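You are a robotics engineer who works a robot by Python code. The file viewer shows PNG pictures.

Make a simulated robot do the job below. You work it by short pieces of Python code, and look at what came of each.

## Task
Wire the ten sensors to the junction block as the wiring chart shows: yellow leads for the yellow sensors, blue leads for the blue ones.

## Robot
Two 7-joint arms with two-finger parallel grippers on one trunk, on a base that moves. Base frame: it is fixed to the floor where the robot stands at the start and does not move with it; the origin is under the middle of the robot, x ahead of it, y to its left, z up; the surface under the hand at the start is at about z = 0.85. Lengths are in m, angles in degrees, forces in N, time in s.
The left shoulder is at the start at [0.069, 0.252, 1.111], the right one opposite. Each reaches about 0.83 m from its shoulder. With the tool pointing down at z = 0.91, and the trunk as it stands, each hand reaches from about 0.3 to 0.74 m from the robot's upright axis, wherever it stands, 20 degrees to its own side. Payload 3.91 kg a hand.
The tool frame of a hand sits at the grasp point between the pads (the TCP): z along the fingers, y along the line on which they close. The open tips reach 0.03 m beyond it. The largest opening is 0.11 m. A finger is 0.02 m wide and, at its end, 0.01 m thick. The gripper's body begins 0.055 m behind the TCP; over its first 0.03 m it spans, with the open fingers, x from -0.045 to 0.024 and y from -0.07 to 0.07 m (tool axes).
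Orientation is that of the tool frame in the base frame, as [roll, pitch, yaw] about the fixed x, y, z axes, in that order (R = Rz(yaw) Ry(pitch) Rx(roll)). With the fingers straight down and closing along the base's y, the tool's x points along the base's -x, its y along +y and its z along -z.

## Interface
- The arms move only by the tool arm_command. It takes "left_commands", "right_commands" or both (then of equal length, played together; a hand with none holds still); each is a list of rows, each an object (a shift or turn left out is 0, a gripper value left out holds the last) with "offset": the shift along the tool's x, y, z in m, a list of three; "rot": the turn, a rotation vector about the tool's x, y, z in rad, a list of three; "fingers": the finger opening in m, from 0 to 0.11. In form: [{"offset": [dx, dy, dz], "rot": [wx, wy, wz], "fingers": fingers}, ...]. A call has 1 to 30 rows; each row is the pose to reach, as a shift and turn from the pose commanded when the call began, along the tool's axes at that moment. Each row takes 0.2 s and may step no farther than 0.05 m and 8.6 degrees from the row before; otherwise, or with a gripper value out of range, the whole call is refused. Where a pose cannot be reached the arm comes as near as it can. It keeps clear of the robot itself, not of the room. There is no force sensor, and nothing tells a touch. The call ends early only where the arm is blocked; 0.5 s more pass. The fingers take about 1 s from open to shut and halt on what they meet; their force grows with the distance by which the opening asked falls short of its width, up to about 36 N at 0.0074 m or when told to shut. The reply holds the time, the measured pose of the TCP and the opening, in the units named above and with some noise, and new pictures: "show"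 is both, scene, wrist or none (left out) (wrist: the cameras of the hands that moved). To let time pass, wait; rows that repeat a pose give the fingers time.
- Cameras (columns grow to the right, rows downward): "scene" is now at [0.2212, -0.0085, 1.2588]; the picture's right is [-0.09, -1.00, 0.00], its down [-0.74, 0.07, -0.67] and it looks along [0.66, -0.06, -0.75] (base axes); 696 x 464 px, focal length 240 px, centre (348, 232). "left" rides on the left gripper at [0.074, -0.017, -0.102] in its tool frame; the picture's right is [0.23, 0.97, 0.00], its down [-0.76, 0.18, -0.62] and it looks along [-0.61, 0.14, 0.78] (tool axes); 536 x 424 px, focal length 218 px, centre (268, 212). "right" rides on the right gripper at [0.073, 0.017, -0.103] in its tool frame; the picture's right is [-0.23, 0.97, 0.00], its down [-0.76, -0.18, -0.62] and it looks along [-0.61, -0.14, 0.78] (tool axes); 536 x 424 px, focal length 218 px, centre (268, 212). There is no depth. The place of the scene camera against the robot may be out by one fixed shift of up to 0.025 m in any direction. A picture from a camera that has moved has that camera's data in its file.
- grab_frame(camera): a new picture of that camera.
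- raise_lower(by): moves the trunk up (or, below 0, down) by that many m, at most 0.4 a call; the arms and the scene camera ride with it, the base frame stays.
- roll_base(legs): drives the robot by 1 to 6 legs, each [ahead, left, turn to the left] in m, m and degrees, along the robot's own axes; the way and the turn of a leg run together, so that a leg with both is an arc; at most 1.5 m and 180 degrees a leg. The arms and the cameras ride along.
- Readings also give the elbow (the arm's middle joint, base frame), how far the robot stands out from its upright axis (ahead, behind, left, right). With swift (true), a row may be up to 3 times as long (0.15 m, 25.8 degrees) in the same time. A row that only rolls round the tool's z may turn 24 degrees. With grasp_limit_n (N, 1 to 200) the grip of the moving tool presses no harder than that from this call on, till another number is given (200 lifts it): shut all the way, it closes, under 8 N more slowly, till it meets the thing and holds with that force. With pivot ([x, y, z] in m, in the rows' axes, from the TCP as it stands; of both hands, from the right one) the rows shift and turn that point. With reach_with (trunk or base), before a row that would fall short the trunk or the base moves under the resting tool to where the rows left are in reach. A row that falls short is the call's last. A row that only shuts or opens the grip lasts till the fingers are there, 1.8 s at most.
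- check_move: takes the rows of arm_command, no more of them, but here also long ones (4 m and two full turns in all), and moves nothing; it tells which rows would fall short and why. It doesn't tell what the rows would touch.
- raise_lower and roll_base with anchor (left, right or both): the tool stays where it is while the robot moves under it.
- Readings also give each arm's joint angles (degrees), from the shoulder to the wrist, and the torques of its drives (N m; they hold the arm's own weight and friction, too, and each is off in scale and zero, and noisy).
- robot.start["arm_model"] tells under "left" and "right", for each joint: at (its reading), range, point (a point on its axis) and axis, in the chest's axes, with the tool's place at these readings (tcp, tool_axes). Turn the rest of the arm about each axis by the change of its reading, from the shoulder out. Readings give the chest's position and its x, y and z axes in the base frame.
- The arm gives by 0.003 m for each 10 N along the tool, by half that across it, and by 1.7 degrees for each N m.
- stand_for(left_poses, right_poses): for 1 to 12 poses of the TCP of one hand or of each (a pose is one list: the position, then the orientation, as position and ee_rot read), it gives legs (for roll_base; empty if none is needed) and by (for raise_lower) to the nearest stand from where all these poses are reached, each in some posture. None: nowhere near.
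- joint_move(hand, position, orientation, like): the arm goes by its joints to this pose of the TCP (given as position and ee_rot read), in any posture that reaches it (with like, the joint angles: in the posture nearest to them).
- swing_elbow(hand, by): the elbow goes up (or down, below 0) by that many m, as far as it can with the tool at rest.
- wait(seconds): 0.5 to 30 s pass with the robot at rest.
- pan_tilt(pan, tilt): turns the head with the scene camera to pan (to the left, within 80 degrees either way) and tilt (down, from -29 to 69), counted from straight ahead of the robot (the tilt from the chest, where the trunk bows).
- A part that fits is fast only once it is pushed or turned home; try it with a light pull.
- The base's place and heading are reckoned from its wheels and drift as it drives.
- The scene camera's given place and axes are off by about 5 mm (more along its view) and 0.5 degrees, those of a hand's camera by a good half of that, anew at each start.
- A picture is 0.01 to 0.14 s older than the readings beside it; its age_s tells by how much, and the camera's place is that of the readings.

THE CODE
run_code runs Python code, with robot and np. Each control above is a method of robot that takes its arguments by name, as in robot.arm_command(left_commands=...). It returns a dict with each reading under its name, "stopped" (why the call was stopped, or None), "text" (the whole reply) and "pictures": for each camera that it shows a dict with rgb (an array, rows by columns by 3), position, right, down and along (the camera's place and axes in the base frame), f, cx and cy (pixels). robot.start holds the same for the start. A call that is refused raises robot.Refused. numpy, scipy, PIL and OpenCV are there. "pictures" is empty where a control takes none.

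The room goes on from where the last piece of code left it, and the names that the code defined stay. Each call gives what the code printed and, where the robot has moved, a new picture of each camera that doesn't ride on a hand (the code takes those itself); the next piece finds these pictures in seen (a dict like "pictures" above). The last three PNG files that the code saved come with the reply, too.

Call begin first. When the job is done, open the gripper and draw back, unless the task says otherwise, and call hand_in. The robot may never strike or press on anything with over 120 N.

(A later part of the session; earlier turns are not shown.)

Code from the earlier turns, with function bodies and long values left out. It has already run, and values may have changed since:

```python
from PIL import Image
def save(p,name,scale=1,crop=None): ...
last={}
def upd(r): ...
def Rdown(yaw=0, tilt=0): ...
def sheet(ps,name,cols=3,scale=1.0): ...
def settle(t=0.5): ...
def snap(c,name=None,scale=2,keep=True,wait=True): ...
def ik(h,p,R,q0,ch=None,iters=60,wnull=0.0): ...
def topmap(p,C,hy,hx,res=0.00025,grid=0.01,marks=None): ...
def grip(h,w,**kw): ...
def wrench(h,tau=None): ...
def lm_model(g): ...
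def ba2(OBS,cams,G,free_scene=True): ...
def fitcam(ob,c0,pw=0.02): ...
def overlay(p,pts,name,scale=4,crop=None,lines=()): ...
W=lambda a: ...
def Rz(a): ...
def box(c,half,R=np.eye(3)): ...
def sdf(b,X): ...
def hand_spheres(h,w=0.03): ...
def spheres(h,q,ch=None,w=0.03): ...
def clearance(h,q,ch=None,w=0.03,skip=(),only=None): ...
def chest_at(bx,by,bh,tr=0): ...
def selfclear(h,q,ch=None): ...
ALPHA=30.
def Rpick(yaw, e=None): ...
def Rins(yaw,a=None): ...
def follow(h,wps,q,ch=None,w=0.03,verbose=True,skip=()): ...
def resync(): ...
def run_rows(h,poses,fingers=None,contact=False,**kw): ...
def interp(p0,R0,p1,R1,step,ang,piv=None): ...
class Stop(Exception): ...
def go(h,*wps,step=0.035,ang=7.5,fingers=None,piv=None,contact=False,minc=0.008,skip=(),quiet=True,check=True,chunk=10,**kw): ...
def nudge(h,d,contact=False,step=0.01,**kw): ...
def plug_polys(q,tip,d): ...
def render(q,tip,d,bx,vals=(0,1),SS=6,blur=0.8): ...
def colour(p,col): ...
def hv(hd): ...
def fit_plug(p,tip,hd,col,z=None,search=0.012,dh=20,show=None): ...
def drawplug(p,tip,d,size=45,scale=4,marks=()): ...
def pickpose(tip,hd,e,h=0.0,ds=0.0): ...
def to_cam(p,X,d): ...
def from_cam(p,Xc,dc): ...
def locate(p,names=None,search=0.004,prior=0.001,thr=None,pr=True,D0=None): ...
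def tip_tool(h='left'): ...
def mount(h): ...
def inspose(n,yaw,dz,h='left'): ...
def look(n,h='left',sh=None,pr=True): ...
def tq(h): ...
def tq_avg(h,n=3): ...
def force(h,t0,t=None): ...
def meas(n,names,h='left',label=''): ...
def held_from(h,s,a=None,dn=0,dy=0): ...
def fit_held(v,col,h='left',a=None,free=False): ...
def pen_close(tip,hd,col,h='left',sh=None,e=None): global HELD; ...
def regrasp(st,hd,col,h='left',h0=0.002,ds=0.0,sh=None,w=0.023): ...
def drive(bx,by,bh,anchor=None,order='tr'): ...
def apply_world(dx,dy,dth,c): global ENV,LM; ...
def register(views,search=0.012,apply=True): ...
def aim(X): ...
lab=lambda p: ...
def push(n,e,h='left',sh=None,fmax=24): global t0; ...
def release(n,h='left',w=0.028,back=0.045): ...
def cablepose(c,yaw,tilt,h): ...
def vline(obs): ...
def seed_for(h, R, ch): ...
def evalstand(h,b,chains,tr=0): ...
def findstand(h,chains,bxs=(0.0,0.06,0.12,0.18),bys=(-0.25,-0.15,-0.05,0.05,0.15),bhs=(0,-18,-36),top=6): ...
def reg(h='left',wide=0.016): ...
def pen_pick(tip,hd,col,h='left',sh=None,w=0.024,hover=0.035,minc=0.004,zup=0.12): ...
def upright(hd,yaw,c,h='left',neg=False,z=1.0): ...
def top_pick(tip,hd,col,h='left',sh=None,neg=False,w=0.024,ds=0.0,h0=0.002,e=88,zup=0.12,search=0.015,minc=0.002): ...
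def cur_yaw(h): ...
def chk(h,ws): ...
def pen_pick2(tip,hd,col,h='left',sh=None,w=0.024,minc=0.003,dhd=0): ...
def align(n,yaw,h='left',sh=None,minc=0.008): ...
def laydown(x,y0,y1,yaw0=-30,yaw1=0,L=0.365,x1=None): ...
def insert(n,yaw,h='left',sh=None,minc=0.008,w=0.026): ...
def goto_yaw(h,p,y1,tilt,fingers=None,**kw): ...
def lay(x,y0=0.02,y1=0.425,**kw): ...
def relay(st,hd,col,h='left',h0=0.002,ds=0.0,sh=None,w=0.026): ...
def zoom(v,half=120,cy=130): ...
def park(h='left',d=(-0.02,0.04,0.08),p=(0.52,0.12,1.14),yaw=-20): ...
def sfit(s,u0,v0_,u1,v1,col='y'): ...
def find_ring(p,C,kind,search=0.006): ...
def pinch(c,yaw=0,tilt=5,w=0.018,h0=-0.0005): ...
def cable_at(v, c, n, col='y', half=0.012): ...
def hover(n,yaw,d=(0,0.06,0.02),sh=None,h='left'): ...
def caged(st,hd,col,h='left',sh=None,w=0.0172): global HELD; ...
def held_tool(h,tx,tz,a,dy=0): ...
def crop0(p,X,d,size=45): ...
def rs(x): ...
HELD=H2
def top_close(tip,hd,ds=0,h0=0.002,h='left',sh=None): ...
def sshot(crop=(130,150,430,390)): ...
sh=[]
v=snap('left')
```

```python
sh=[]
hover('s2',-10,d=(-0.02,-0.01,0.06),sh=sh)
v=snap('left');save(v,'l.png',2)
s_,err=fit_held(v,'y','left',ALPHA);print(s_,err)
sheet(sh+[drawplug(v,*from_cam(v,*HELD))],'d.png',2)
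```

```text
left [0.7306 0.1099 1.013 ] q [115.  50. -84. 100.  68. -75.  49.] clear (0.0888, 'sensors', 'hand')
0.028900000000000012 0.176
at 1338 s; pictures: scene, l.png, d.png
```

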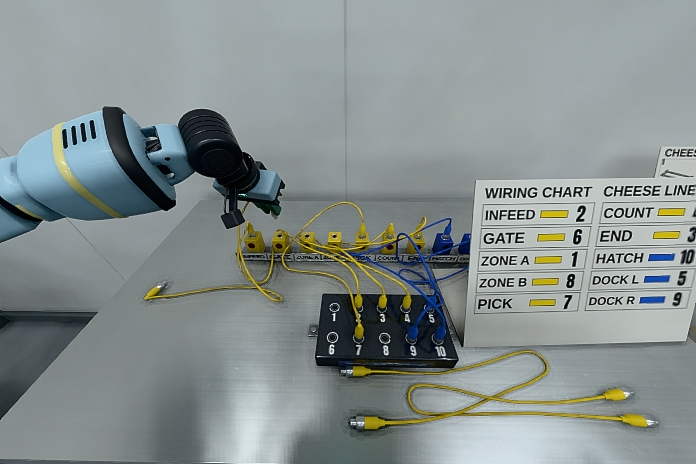

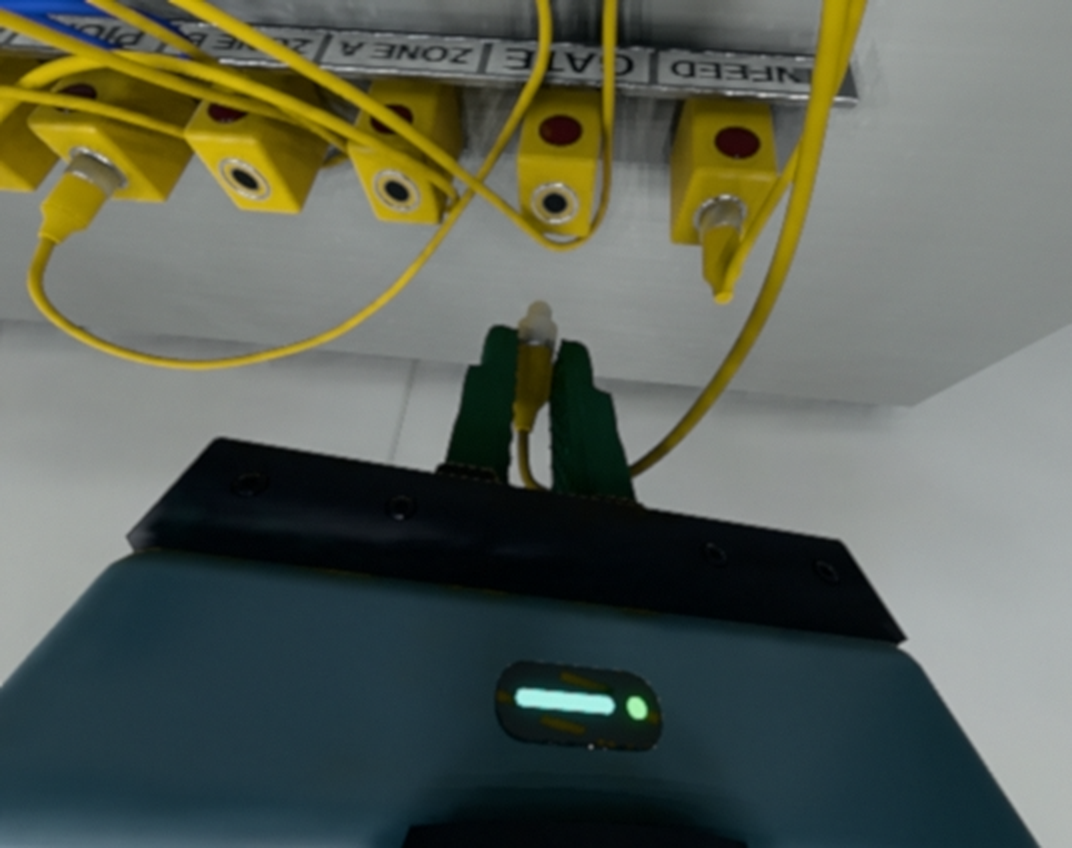

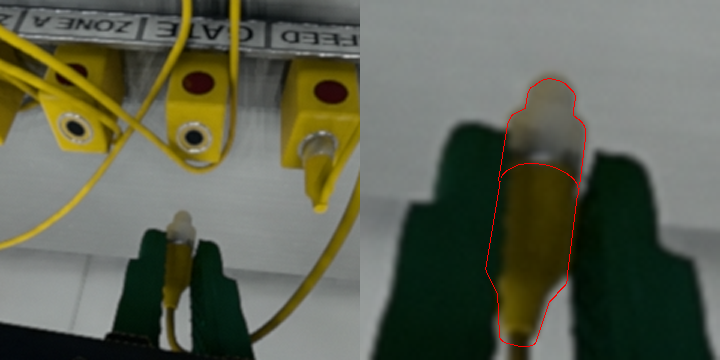

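```python
HELD=held_from('left',0.0282,ALPHA)
sh=[];insert('s2',-10,sh=sh)
sheet(sh,'ins.png',3)
```

```text
left [0.7268 0.108  0.9858] q [114.  50. -86. 100.  66. -72.  51.] clear (0.0632, 'sensors', 'hand')
 look 3 [ 1.2 -0.4 25.9] mean [ 1.2 -0.4 25.9]
 look 3 [ 0.3  0.4 16.1] mean [ 0.3  0.4 16.1]
 rings ['s2 0.98 0.0', 's3 0.98 0.1', 's4 0.97 0.0'] D [ 0.1 -1.3  0.6]
 look 3 [-0.3  0.1 11.3] mean [-0.3  0.1 11.3]
['0:0.2/1N', '-2:-0.8/2N', '-4:-1.6/4N', '-6:-2.4/7N', '-8:-3.5/7N', '-10:-4.2/11N', '-12:-4.6/11N', '-13:-4.8/12N', '-14:-8.8/10N', '-16:-8.7/10N', '-18:-9.0/14N', '-19:-9.0/16N', '-21:-9.1/19N']
 end tip [ 0.5  0.  -9.1] F [-0.3  2.3 19.2] rings 2
 pull tip [ 0.8 -0.2 -9.2] F [ 3.9 -0.6 -4.5]
 SEATED
left width 0.0266
at 1352 s; pictures: scene, ins.png
```

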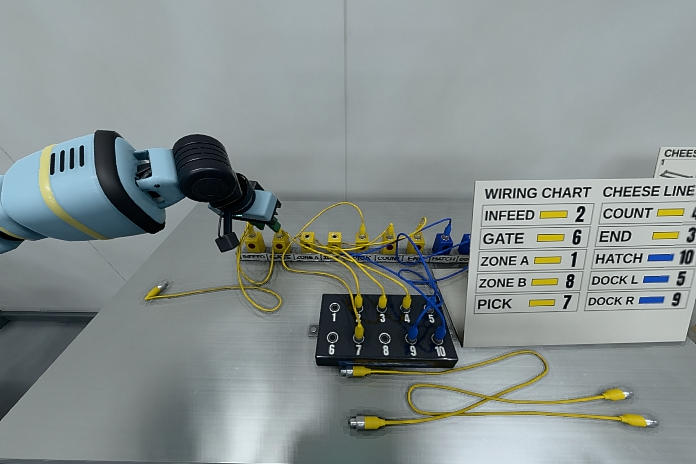

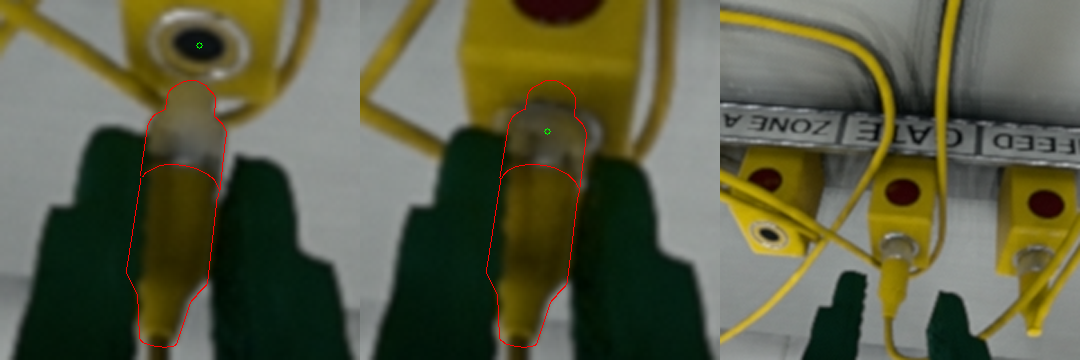

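```python
park(d=(-0.035,0.0,0.07),p=(0.58,0.15,1.12),yaw=-20)
go('left',([0.60,0.33,1.0],Rdown(-30,0)),quiet=False)
s=snap('scene');v=snap('left');save(v,'l.png',2)
Image.fromarray(topmap(v,np.array([0.62,0.34,0.857]),0.10,0.07,0.0003,0.01)).save('tm.png')
```

```text
left [0.6005 0.3309 0.9991] q [112.  76. -79. 101.  91. -98.   2.] clear (0.1373, 'table', 'hand')
at 1357 s; pictures: scene, l.png, tm.png
```

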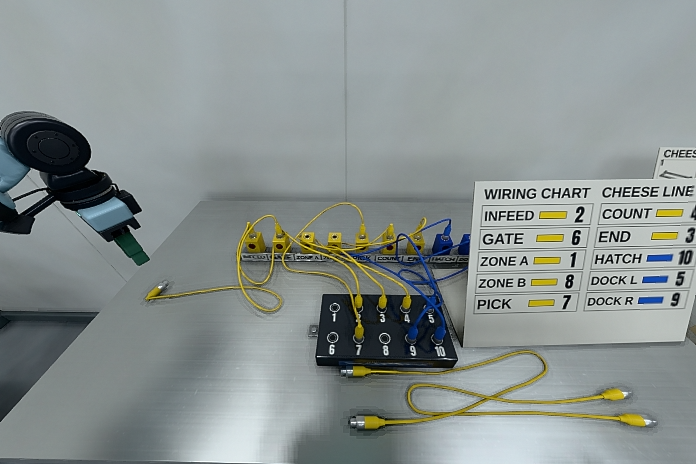

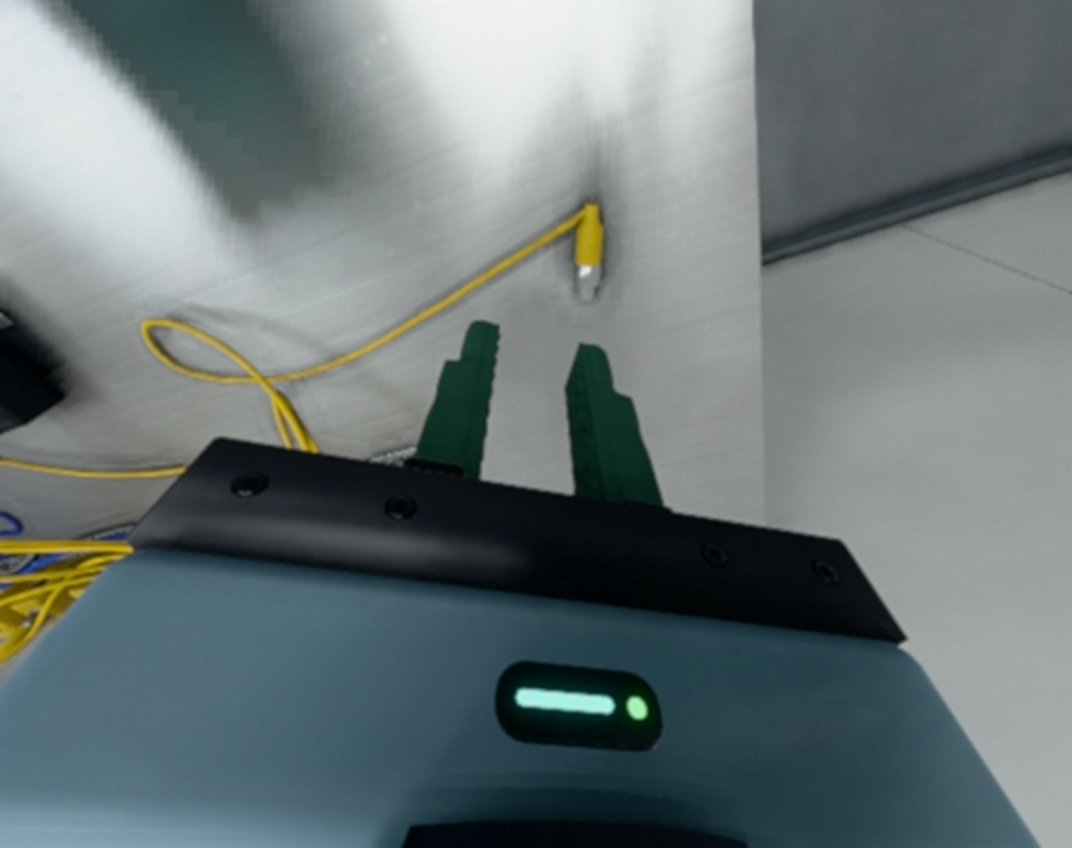

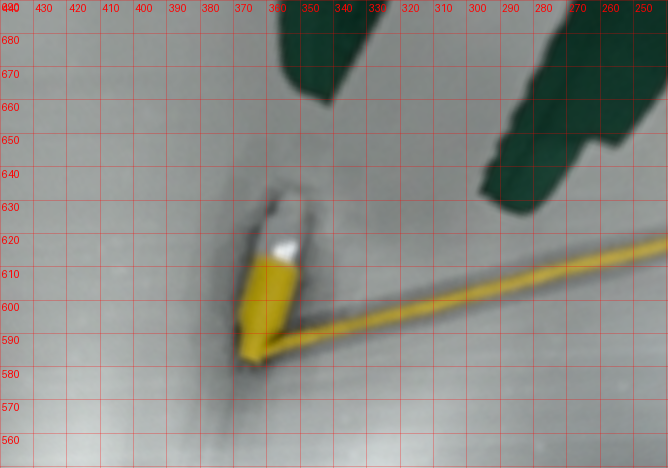

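```python
sh=[];r=fit_plug(v,np.array([0.633,0.353]),-13,'y',show=sh);print(r);tip,hd=r[0],r[1]
for dh in (0,8):
  for y1 in (hd+dh-180,hd+dh+180):
    print(dh,y1)
    o=findstand('left',[(y1,[pickpose(tip,hd+dh,80,0.13),pickpose(tip,hd+dh,55,0.08),pickpose(tip,hd+dh,ALPHA,0.0)])],bxs=(-0.08,0.0,0.085),bys=(-0.08,0.05,0.18),bhs=(-7,-20,10),top=4)
for yw in (-10,-35,-60,-85):
    print(yw);o=findstand('left',[(yw,[inspose('p6',yw,0.05),inspose('p6',yw,-0.02)])],bxs=(-0.08,0.0,0.085),bys=(-0.08,0.05),bhs=(-7,-20),top=3)
sheet(sh,'d.png',1)
```

```text
(array([0.6303, 0.3526, 0.857 ]), np.float64(-13.58842315680665), 0.61, 0.16)
0 -193.58842315680664
0.88 (0.0, 0.18, 10) [ 125.   17.  -84.   72.   88.  -90. -148.] [ 118.   30.  -88.   99.   64.  -67. -130.] [ 100.   37.  -92.  108.   14.  -51. -106.]
0.84 (-0.08, 0.18, -7) [ 125.   35.  -84.   71.   86.  -92. -151.] [ 117.   49.  -86.   98.   64.  -67. -134.] [  98.   55.  -88.  107.   15.  -48. -104.]
0.83 (-0.08, 0.18, -20) [ 124.   58.  -82.   88.   86.  -94. -145.] [ 115.   72.  -84.  111.   63.  -68. -130.] [ 96.  76. -90. 118.   9. -49. -93.]
0.82 (0.085, 0.05, 10) [ 124.   43.  -82.   97.   90.  -93. -149.] [ 113.   57.  -82.  118.   67.  -67. -139.] [  89.   64.  -83.  123.   15.  -40. -114.]
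0 166.41157684319336
0.04 (-0.08, -0.08, -7) [ 105.   47.  -38.   57.   58. -107.  171.] [ 70.  46.  -1.  84.  50. -91. 171.] [ 43.  39.  14.  91.  54. -56. 160.]
8 -185.58842315680664
0.92 (-0.08, 0.18, -7) [ 125.   34.  -85.   71.   86.  -92. -142.] [ 119.   47.  -89.   98.   61.  -71. -123.] [102.  51. -94. 108.  13. -58. -94.]
0.84 (0.0, 0.18, 10) [ 126.   16.  -85.   72.   88.  -91. -140.] [ 120.   28.  -91.   99.   61.  -71. -119.] [105.  32. -98. 108.  12. -61. -94.]
0.83 (0.0, 0.05, -7) [ 124.   60.  -81.   95.   87.  -94. -144.] [ 114.   73.  -83.  116.   64.  -68. -131.] [ 94.  77. -90. 123.   7. -47. -94.]
0.8 (-0.08, 0.05, -20) [ 123.   71.  -80.   86.   86.  -95. -152.] [ 114.   86.  -83.  109.   67.  -64. -138.] [100.  89. -97. 116.   7. -39. -89.]
8 174.41157684319336
-10
1.12 (-0.08, -0.08, -7) [124.  31. -90. 108.  67. -83.  75.] [118.  31. -94. 108.  59. -78.  78.]
1.09 (-0.08, 0.05, -20) [126.  28. -92. 104.  67. -88.  87.] [120.  27. -97. 104.  59. -83.  90.]
0.91 (-0.08, -0.08, -20) [123.  51. -88. 121.  66. -88.  80.] [116.  51. -92. 121.  56. -83.  83.]
-35
1.28 (-0.08, -0.08, -7) [119.  38. -83. 108.  72. -74.  44.] [113.  38. -87. 108.  64. -68.  46.]
1.23 (-0.08, 0.05, -20) [122.  35. -87. 107.  68. -78.  59.] [115.  35. -91. 108.  60. -73.  62.]
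0.91 (-0.08, -0.08, -20) [119.  58. -82. 121.  71. -77.  50.] [111.  58. -86. 121.  62. -70.  52.]
-60
1.55 (-0.08, -0.08, -7) [115.  40. -77. 102.  84. -71.   9.] [108.  40. -81. 102.  78. -64.   9.]
1.45 (-0.08, 0.05, -20) [117.  40. -80. 104.  78. -71.  26.] [110.  40. -84. 105.  71. -65.  27.]
1.13 (-0.08, -0.08, -20) [114.  61. -77. 115.  84. -70.  15.] [107.  62. -81. 116.  77. -62.  15.]
-85
1.72 (-0.08, 0.05, -20) [113.  39. -75.  96.  92. -72. -10.] [107.  40. -78.  96.  87. -65. -11.]
1.58 (-0.08, -0.08, -7) [112.  37. -74.  91.  98. -75. -26.] [106.  38. -76.  91.  94. -69. -28.]
1.53 (-0.08, -0.08, -20) [112.  60. -74. 106. 100. -72. -20.] [105.  60. -77. 106.  95. -64. -23.]
at 1357 s; pictures: d.png
```

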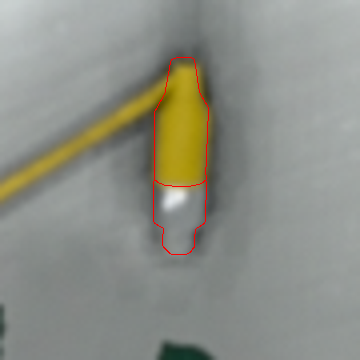

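```python
ch=[(hd-180,[pickpose(tip,hd,80,0.13),pickpose(tip,hd,55,0.08),pickpose(tip,hd,ALPHA,0.0)]),(-70,[inspose('p6',-70,0.05),inspose('p6',-70,-0.02)])]
o=findstand('left',ch,bxs=(-0.08,-0.04,0.0),bys=(0.04,0.08,0.12),bhs=(-5,-10,-15),top=4)
go('left',([0.60,0.10,1.10],Rdown(-30,10)))
drive(*o[0][1]); upd(robot.pan_tilt(pan=5,tilt=38)); vs=reg('left',0.016)
s=snap('scene');save(s,'sc.png',2,(100,120,500,380))
```

```text
0.83 (-0.04, 0.12, -15) [ 123.   62.  -81.   94.   87.  -94. -147.] [ 114.   76.  -83.  115.   65.  -66. -134.] [ 94.  80. -90. 122.   7. -43. -95.] [117.  22. -81.  95.  80. -70.  18.] [111.  23. -85.  95.  74. -64.  19.]
0.83 (0.0, 0.08, -5) [ 124.   54.  -82.   93.   88.  -93. -150.] [ 114.   68.  -82.  114.   67.  -66. -138.] [  91.   73.  -85.  121.   11.  -40. -103.] [117.  16. -81.  98.  81. -70.  18.] [111.  16. -86.  98.  74. -64.  18.]
0.79 (-0.04, 0.08, -15) [ 123.   66.  -81.   93.   88.  -94. -152.] [ 113.   81.  -83.  114.   69.  -64. -141.] [ 95.  85. -92. 120.   7. -36. -95.] [116.  29. -80. 101.  81. -71.  17.] [110.  29. -84. 101.  74. -65.  18.]
0.79 (-0.04, 0.12, -10) [ 124.   53.  -82.   88.   87.  -93. -149.] [ 114.   67.  -83.  111.   65.  -67. -135.] [  93.   72.  -86.  118.   11.  -44. -101.] [118.  15. -81.  89.  81. -69.  14.] [112.  15. -85.  89.  76. -63.  15.]
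base [-0.0365, 0.1174, -14.8] stopped: None []
register [-0.07 -0.09 -0.21  0.    0.   -0.34  0.    0.    0.  ] [('sp6', 0.0), ('sp8', 0.0)]
at 1365 s; pictures: scene, sc.png
```

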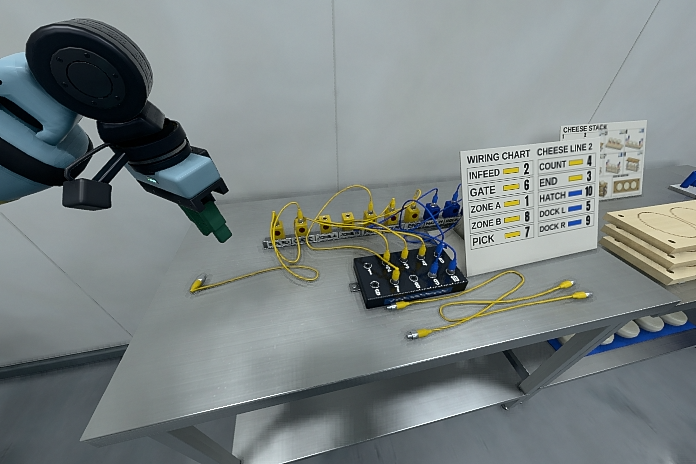

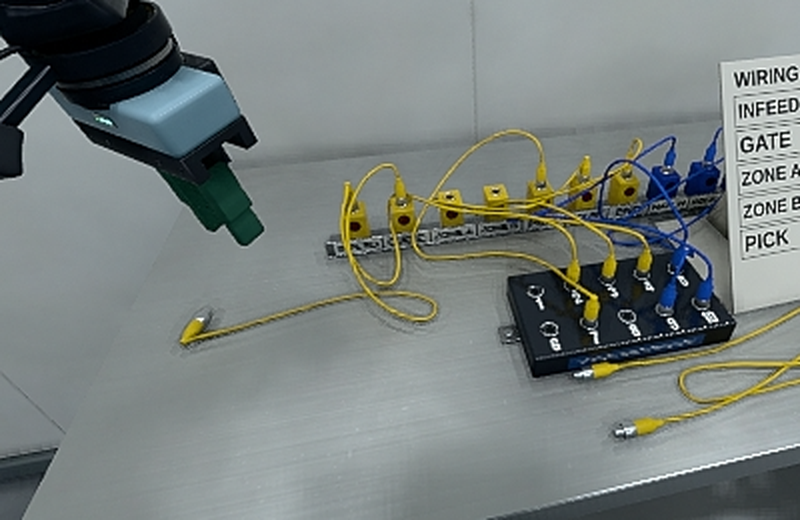

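```python
sh=[]
goto_yaw('left',pickpose(tip,hd,80,0.13)[0],hd-180,-10,fingers=0.022,quiet=False); go('left',pickpose(tip,hd,55,0.08),quiet=False)
try:
    pen_pick2(tip,hd,'y',sh=sh,w=0.022)
finally:
    if sh: sheet(sh,'pk.png',3)
```

```text
left [0.5978 0.3594 1.0112] q [ 113.   62.  -78.   93.   84.  -91. -148.] clear (0.1505, 'table', 'hand')
left [0.5912 0.3637 0.9595] q [ 101.   75.  -79.  114.   61.  -62. -134.] clear (0.0988, 'table', 'hand')
left [0.584  0.3637 0.9061] q [ 83.  79. -82. 120.   8. -42. -97.] clear (0.0452, 'table', 'hand')
(array([0.6296, 0.3523, 0.857 ]), np.float64(-13.843181145248153), 0.63, 0.142)
(array([0.6312, 0.3518, 0.857 ]), np.float64(-14.679907970059288), 0.66, 0.116)
left width 0.0135
held s 27.5 0.153 z 0.874
at 1379 s; pictures: scene, pk.png
```

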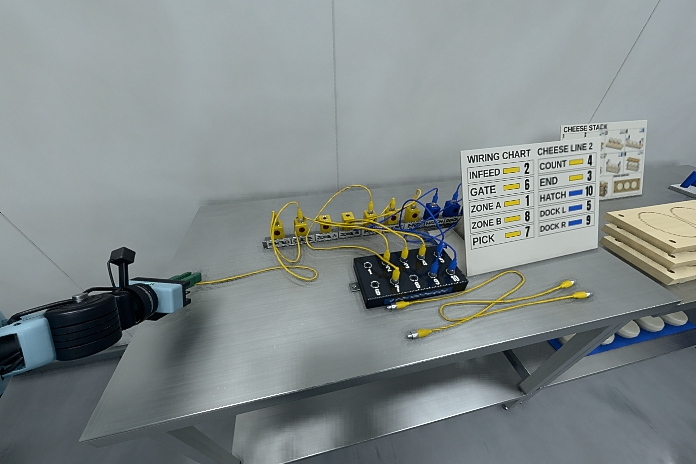

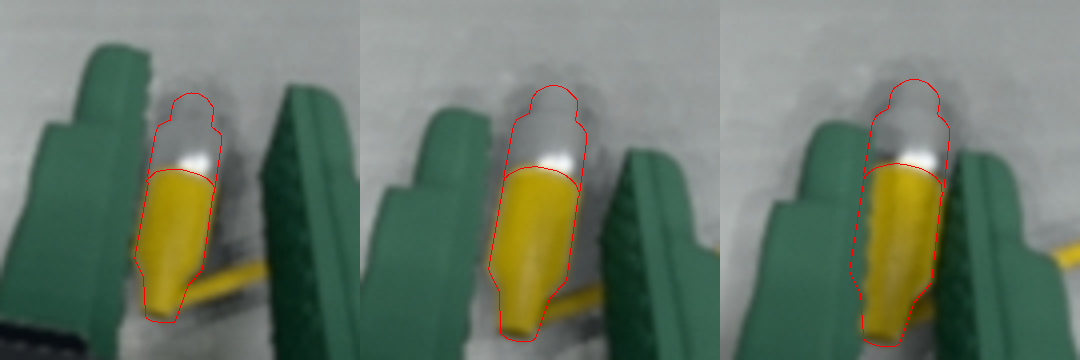

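```python
sh=[]
upright(-14.7,-70,[0.52,0.16,1.02],neg=True)
s=snap('scene');save(s,'sc.png',2,(100,120,500,380))
hover('p6',-70,d=(-0.01,0.06,0.03),sh=sh)
v=snap('left');save(v,'l.png',2)
```

```text
left [0.5192 0.16   1.0208] q [108.  53. -74. 111.  88. -70.   2.] clear (0.1575, 'table', 'hand')
left [ 0.5024 -0.0333  0.9848] q [108.  22. -81.  94.  75. -68.  17.] clear (0.0844, 'block', 'hand')
at 1389 s; pictures: scene, sc.png, l.png
```

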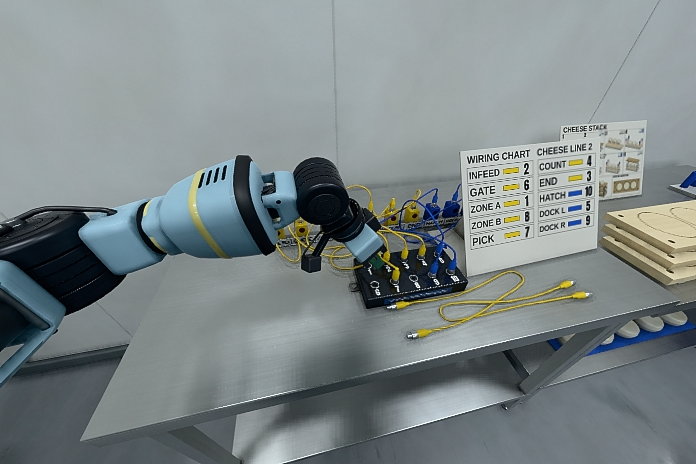

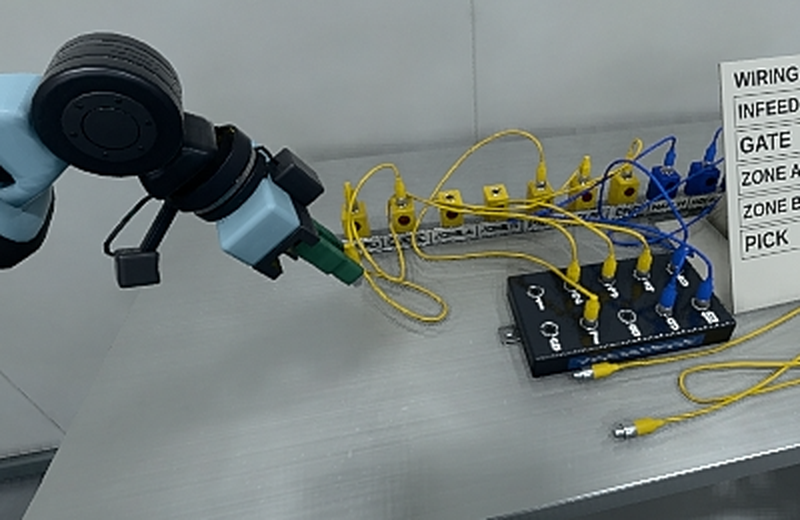

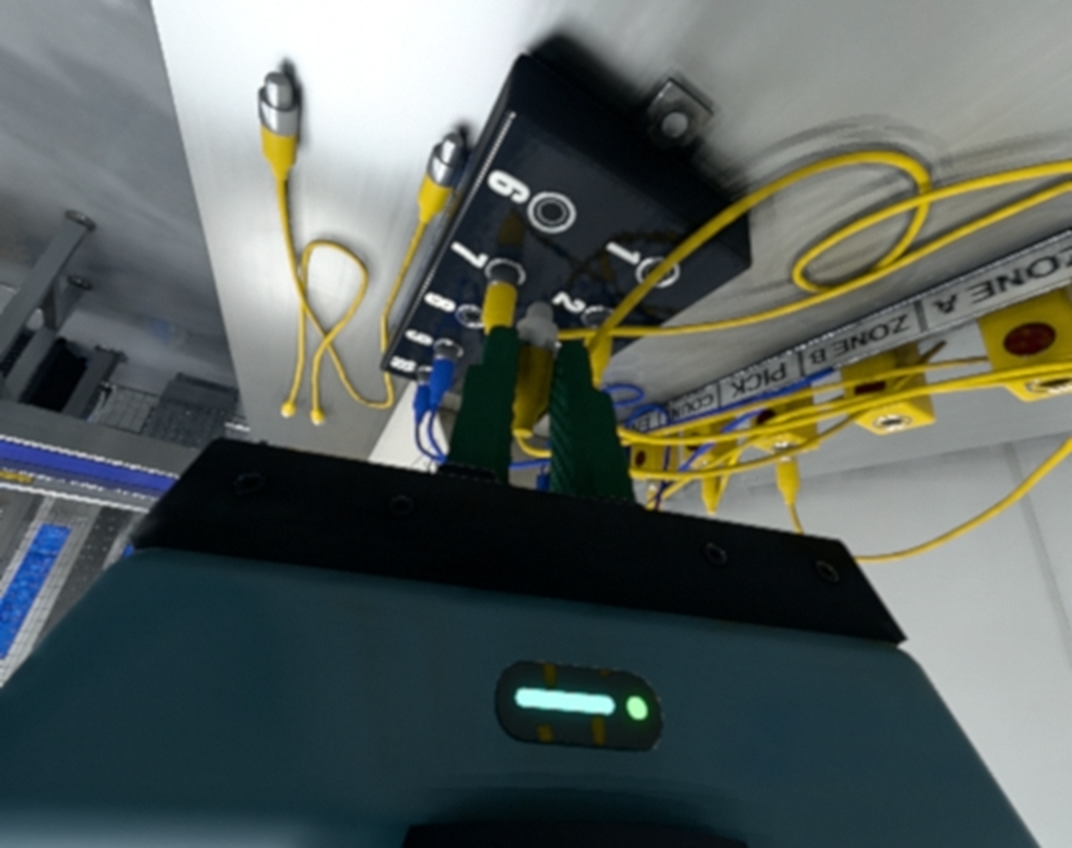

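```python
b=last['robot x, y, heading']
for yw in (-10,-20,-30,-40): print(yw,evalstand('left',tuple(b),[(yw,[inspose('p6',yw,0.05),inspose('p6',yw,-0.02)])]))
```

```text
-10 (np.float64(0.5183917824246115), [array([129.,   8., -95.,  93.,  70., -86.,  91.]), array([ 123.,    8., -100.,   94.,   63.,  -82.,   95.])])
-20 (np.float64(0.6597329933610345), [array([127.,  12., -93.,  96.,  68., -83.,  81.]), array([121.,  11., -98.,  97.,  61., -78.,  85.])])
-30 (np.float64(0.7933595344441621), [array([126.,  15., -91.,  98.,  68., -79.,  71.]), array([120.,  15., -96.,  99.,  61., -74.,  74.])])
-40 (np.float64(0.912302336095991), [array([124.,  18., -89.,  99.,  69., -76.,  59.]), array([118.,  18., -93.,  99.,  62., -71.,  62.])])
at 1389 s; pictures: none, as the robot has not moved
```

```python
sh=[]
hover('p6',-15,d=(0,0.01,0.02),sh=sh)
v=snap('left');save(v,'l.png',2)
```

```text
left [ 0.4921 -0.0443  0.985 ] q [112.  10. -85.  94.  57. -90.  82.] clear (0.0853, 'block', 'hand')
at 1392 s; pictures: scene, l.png
```

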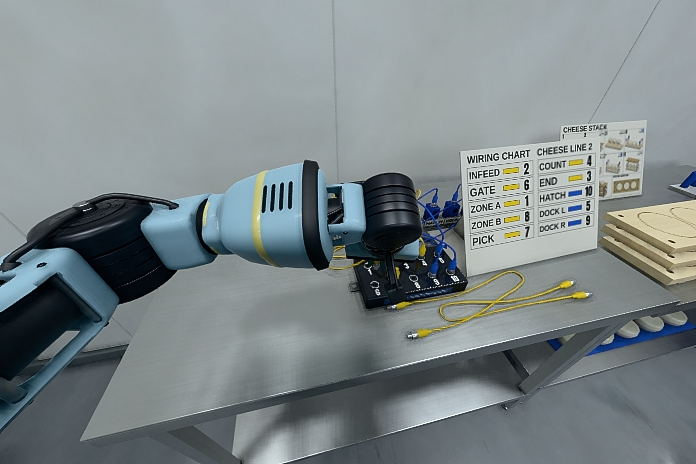

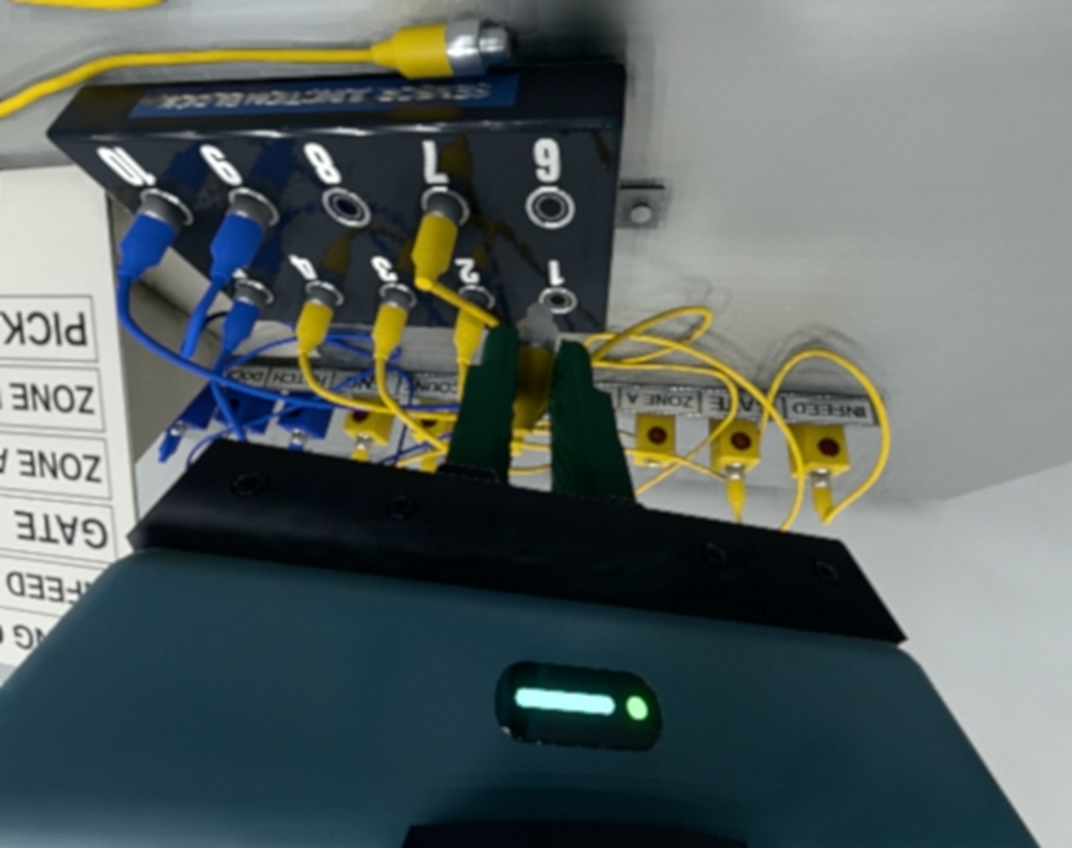

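```python
sh=[]
try: insert('p6',-15,sh=sh)
finally: sheet(sh,'ins.png',3)
```

```text
left [ 0.494  -0.0438  0.9597] q [109.  10. -86.  94.  54. -89.  82.] clear (0.0606, 'block', 'hand')
 look 2 [ 1.6  1.1 25.2] mean [ 1.6  1.1 25.2]
 look 2 [-0.4  0.3 15.7] mean [-0.3  0.2 15.8]
 rings ['p6 0.89 0.1', 'p8 0.77 0.1'] D [0.7 2.3 0.4]
 look 2 [-0.3  0.3 11.8] mean [-0.1  0.1 11.9]
['0:-0.1/1N', '-2:-1.8/2N', '-4:-2.1/3N', '-6:-4.0/5N', '-8:-4.5/8N', '-10:-4.2/8N', '-12:-5.8/11N', '-13:-7.9/9N', '-14:-10.1/10N', '-16:-10.7/12N', '-18:-10.7/14N', '-19:-10.3/18N']
 end tip [  0.1  -0.7 -10.3] F [-1.3  3.2 17.7] rings 0
 pull tip [  0.1  -0.6 -11.2] F [ 0.8 -1.  -4.1]
 SEATED
left width 0.0259
at 1407 s; pictures: scene, ins.png
```

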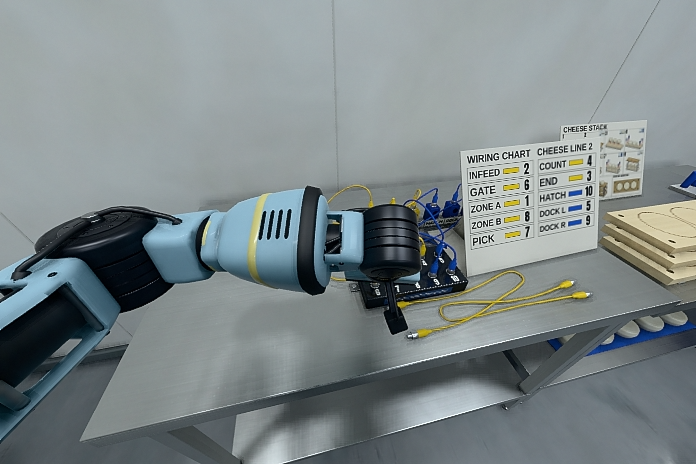

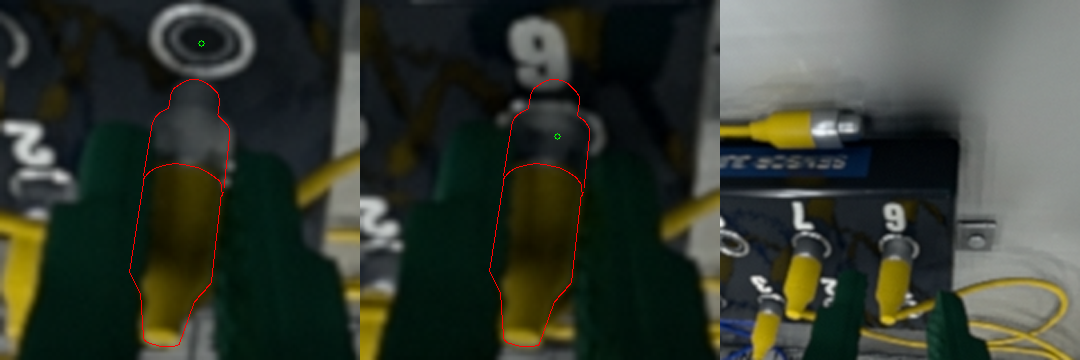

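```python
park(d=(-0.02,0.01,0.08),p=(0.48,0.22,1.14),yaw=-30)
drive(0.02,-0.28,0); upd(robot.pan_tilt(pan=0,tilt=45)); vs=reg('left',0.016)
s=snap('scene');save(s,'sc.png',2.5,(130,120,620,380))
Image.fromarray(topmap(s,np.array([0.45,-0.28,0.853]),0.30,0.11,0.0005,0.02)).save('tm.png')
```

```text
base [0.0181, -0.2835, -0.2] stopped: None []
register [-0.86 -2.7   0.03  0.02  0.06 -0.72  0.    0.    0.  ] [('sp1', 0.0), ('sp8', 0.0)]
at 1418 s; pictures: scene, sc.png, tm.png
```

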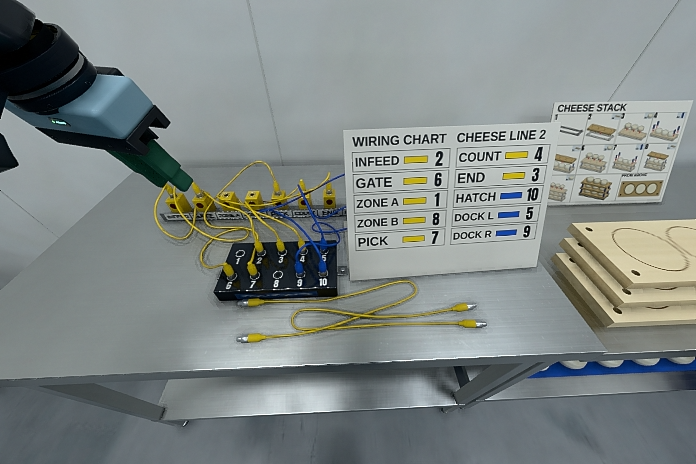

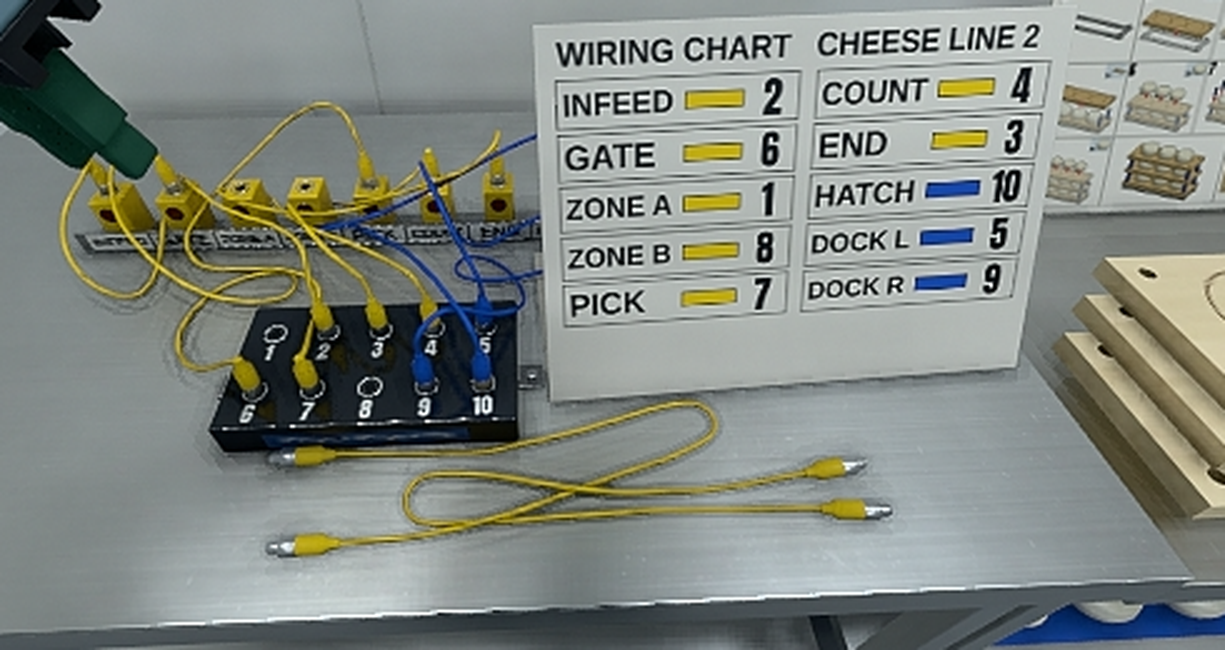

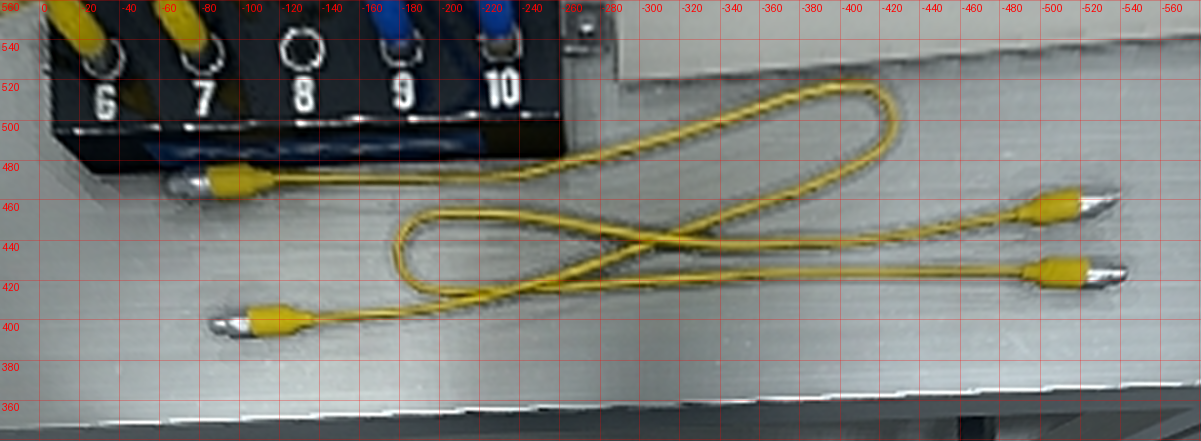

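```python
drive(-0.03,-0.42,-5); upd(robot.pan_tilt(pan=10,tilt=45)); vs=reg('left',0.016)
go('left',([0.42,-0.2,1.08],Rdown(-20,0)),([0.455,-0.27,0.97],Rdown(-20,0)),quiet=False)
v=snap('left');save(v,'l.png',2)
Image.fromarray(topmap(v,np.array([0.43,-0.27,0.853]),0.11,0.05,0.0002,0.01)).save('tm.png')
```

```text
base [-0.03, -0.4148, -5.3] stopped: None []
register [ 0.13  1.62 -0.04 -0.   -0.04 -0.03 -0.    0.   -0.  ] [('sp8', 0.0)]
left [ 0.4556 -0.2701  0.9704] q [111.  43. -83. 110.  88. -95.  52.] clear (0.0728, 'block', 'hand')
at 1425 s; pictures: scene, l.png, tm.png
```

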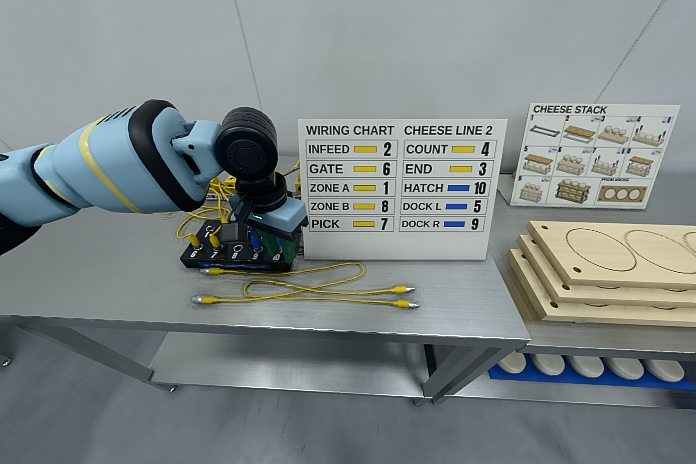

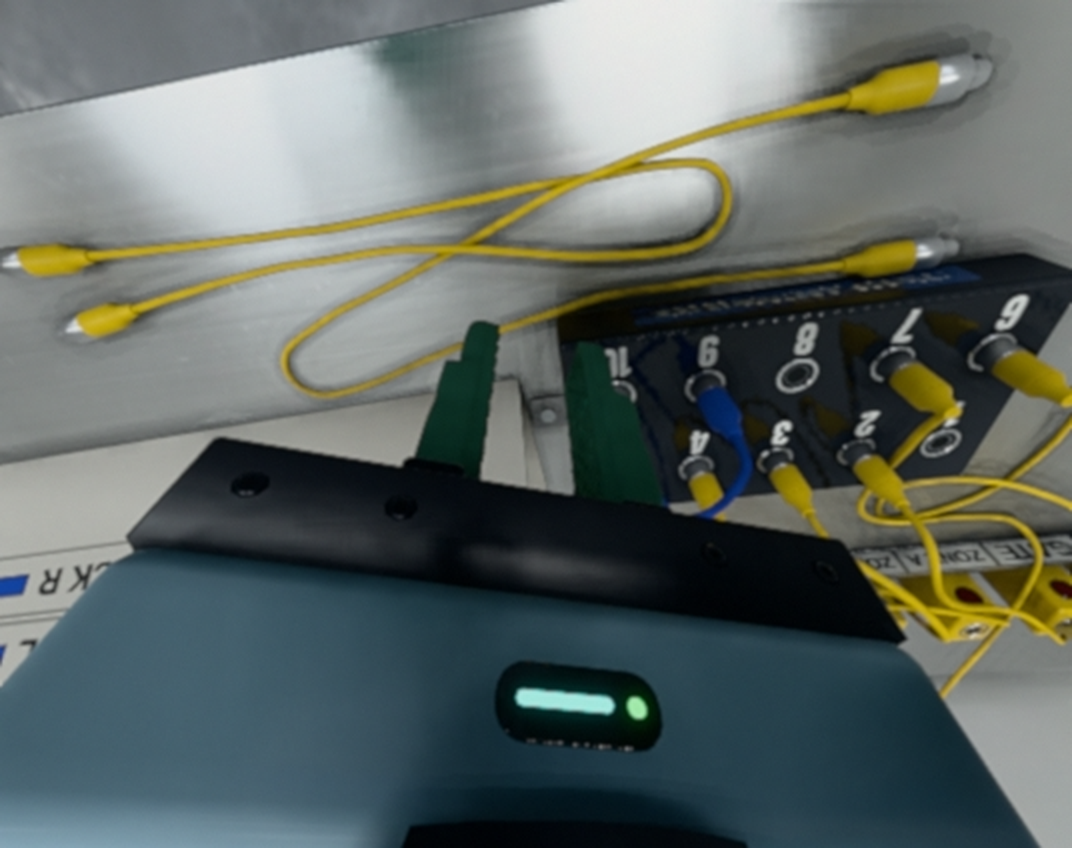

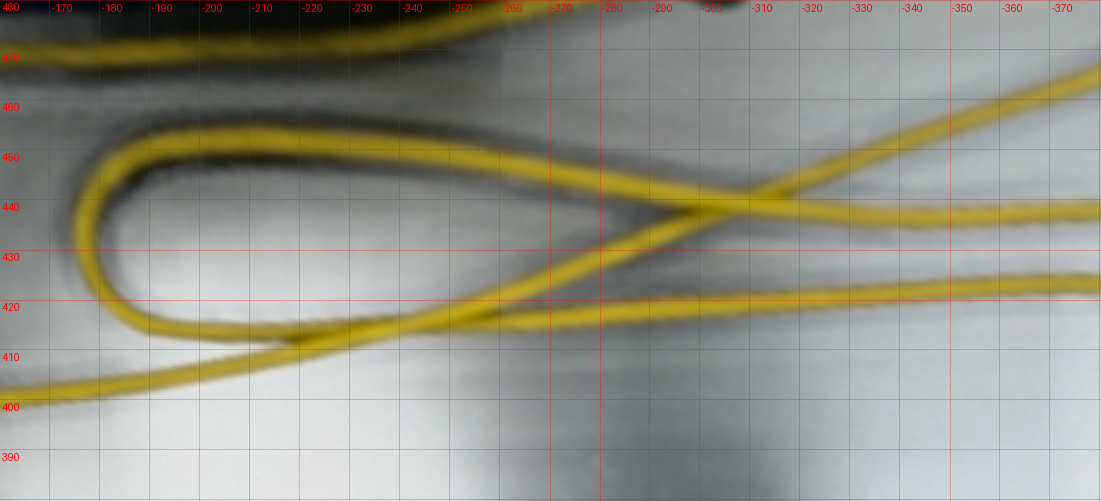

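```python
s=snap('scene')
rA=sfit(s,415,290,393,289); tip,hd=rA[0],rA[1]
ch=[(hd+180,[pickpose(tip,hd,80,0.13),pickpose(tip,hd,55,0.08),pickpose(tip,hd,ALPHA,0.0)])]
o=findstand('left',ch,bxs=(-0.1,-0.06,-0.02),bys=(-0.7,-0.62,-0.55,-0.48,-0.42),bhs=(0,-6,-12),top=8)
for d in (0,-5,-10):
  p,R=pickpose(tip,hd+d,ALPHA,0.0);c=chest_at(*o[0][1],0);q,ok=ik('left',p,R,np.array([86.,74,-75,105,139,-48,97]),c,40);print(d,ok,clearance('left',q,c,0.024,only=['chart','strut','wall']))
```

```text
[ 0.456  -0.5337  0.857 ] -88 (array([ 0.4595, -0.5324,  0.857 ]), np.float64(-79.28007618677027), 0.5, 0.098)
0.76 (-0.1, -0.7, 0) [122.  41. -79.  92.  98. -94. 153.] [107.  53. -72.  98. 105. -71. 142.] [ 83.  56. -64.  92. 125. -52. 111.]
0.65 (-0.1, -0.7, -6) [122.  51. -79.  99.  98. -94. 156.] [107.  64. -73. 104. 107. -68. 143.] [ 83.  67. -68.  97. 133. -46. 106.]
0.56 (-0.1, -0.7, -12) [122.  61. -79. 105.  99. -94. 158.] [108.  75. -76. 109. 109. -65. 143.] [ 86.  78. -76. 102. 143. -41.  99.]
0.53 (-0.06, -0.7, 0) [122.  46. -79. 103.  99. -93. 159.] [106.  59. -73. 107. 104. -68. 146.] [ 82.  63. -67. 101. 126. -46. 111.]
0.45 (-0.1, -0.62, 0) [122.  31. -80.  90.  96. -93. 161.] [107.  44. -72.  99.  98. -69. 152.] [ 83.  48. -64.  96. 113. -47. 123.]
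0.43 (-0.06, -0.7, -6) [122.  56. -78. 109. 100. -93. 161.] [107.  69. -74. 113. 106. -65. 147.] [ 83.  74. -72. 106. 135. -41. 105.]
0.36 (-0.06, -0.7, -12) [122.  66. -78. 114. 100. -93. 163.] [108.  80. -77. 118. 108. -63. 146.] [ 89.  84. -83. 111. 145. -36.  96.]
0.31 (-0.1, -0.62, -6) [122.  40. -79.  97.  97. -93. 164.] [107.  54. -73. 105.  99. -67. 155.] [ 82.  59. -66. 102. 118. -41. 122.]
0 True (0.0414, 'chart', 'hand')
-5 True (0.0326, 'chart', 'hand')
-10 True (0.0241, 'chart', 'hand')
at 1426 s; pictures: scene
```

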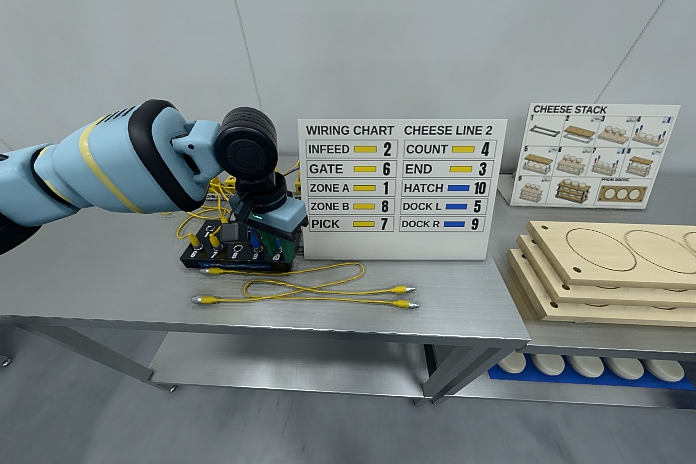

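```python
go('left',([0.42,-0.2,1.10],Rdown(-20,0)))
r=upd(robot.pan_tilt(pan=-70,tilt=45));save(snap('scene'),'sc.png',1.5)
print([l for l in r['text'].split('\n') if 'out' in l or 'right' in l][:8])
```

```text
['right_position: [0.1361, -0.9324, 1.1497]', 'right_ee_rot: [180.0, 10.2, -75.2]', 'right_grip_width: 0.11', 'right_joint angles: [90.3, 120.2, -39.7, 119.6, 126.2, -108.8, -97.8]', 'right_joint torques: [0.75, 5.69, 5.74, -3.4, 0.04, -0.03, 0.18]', 'right_elbow: [-0.1439, -0.9554, 1.2324]', 'stands out: [0.479, 0.286, 0.575, 0.619]']
at 1430 s; pictures: scene, sc.png
```

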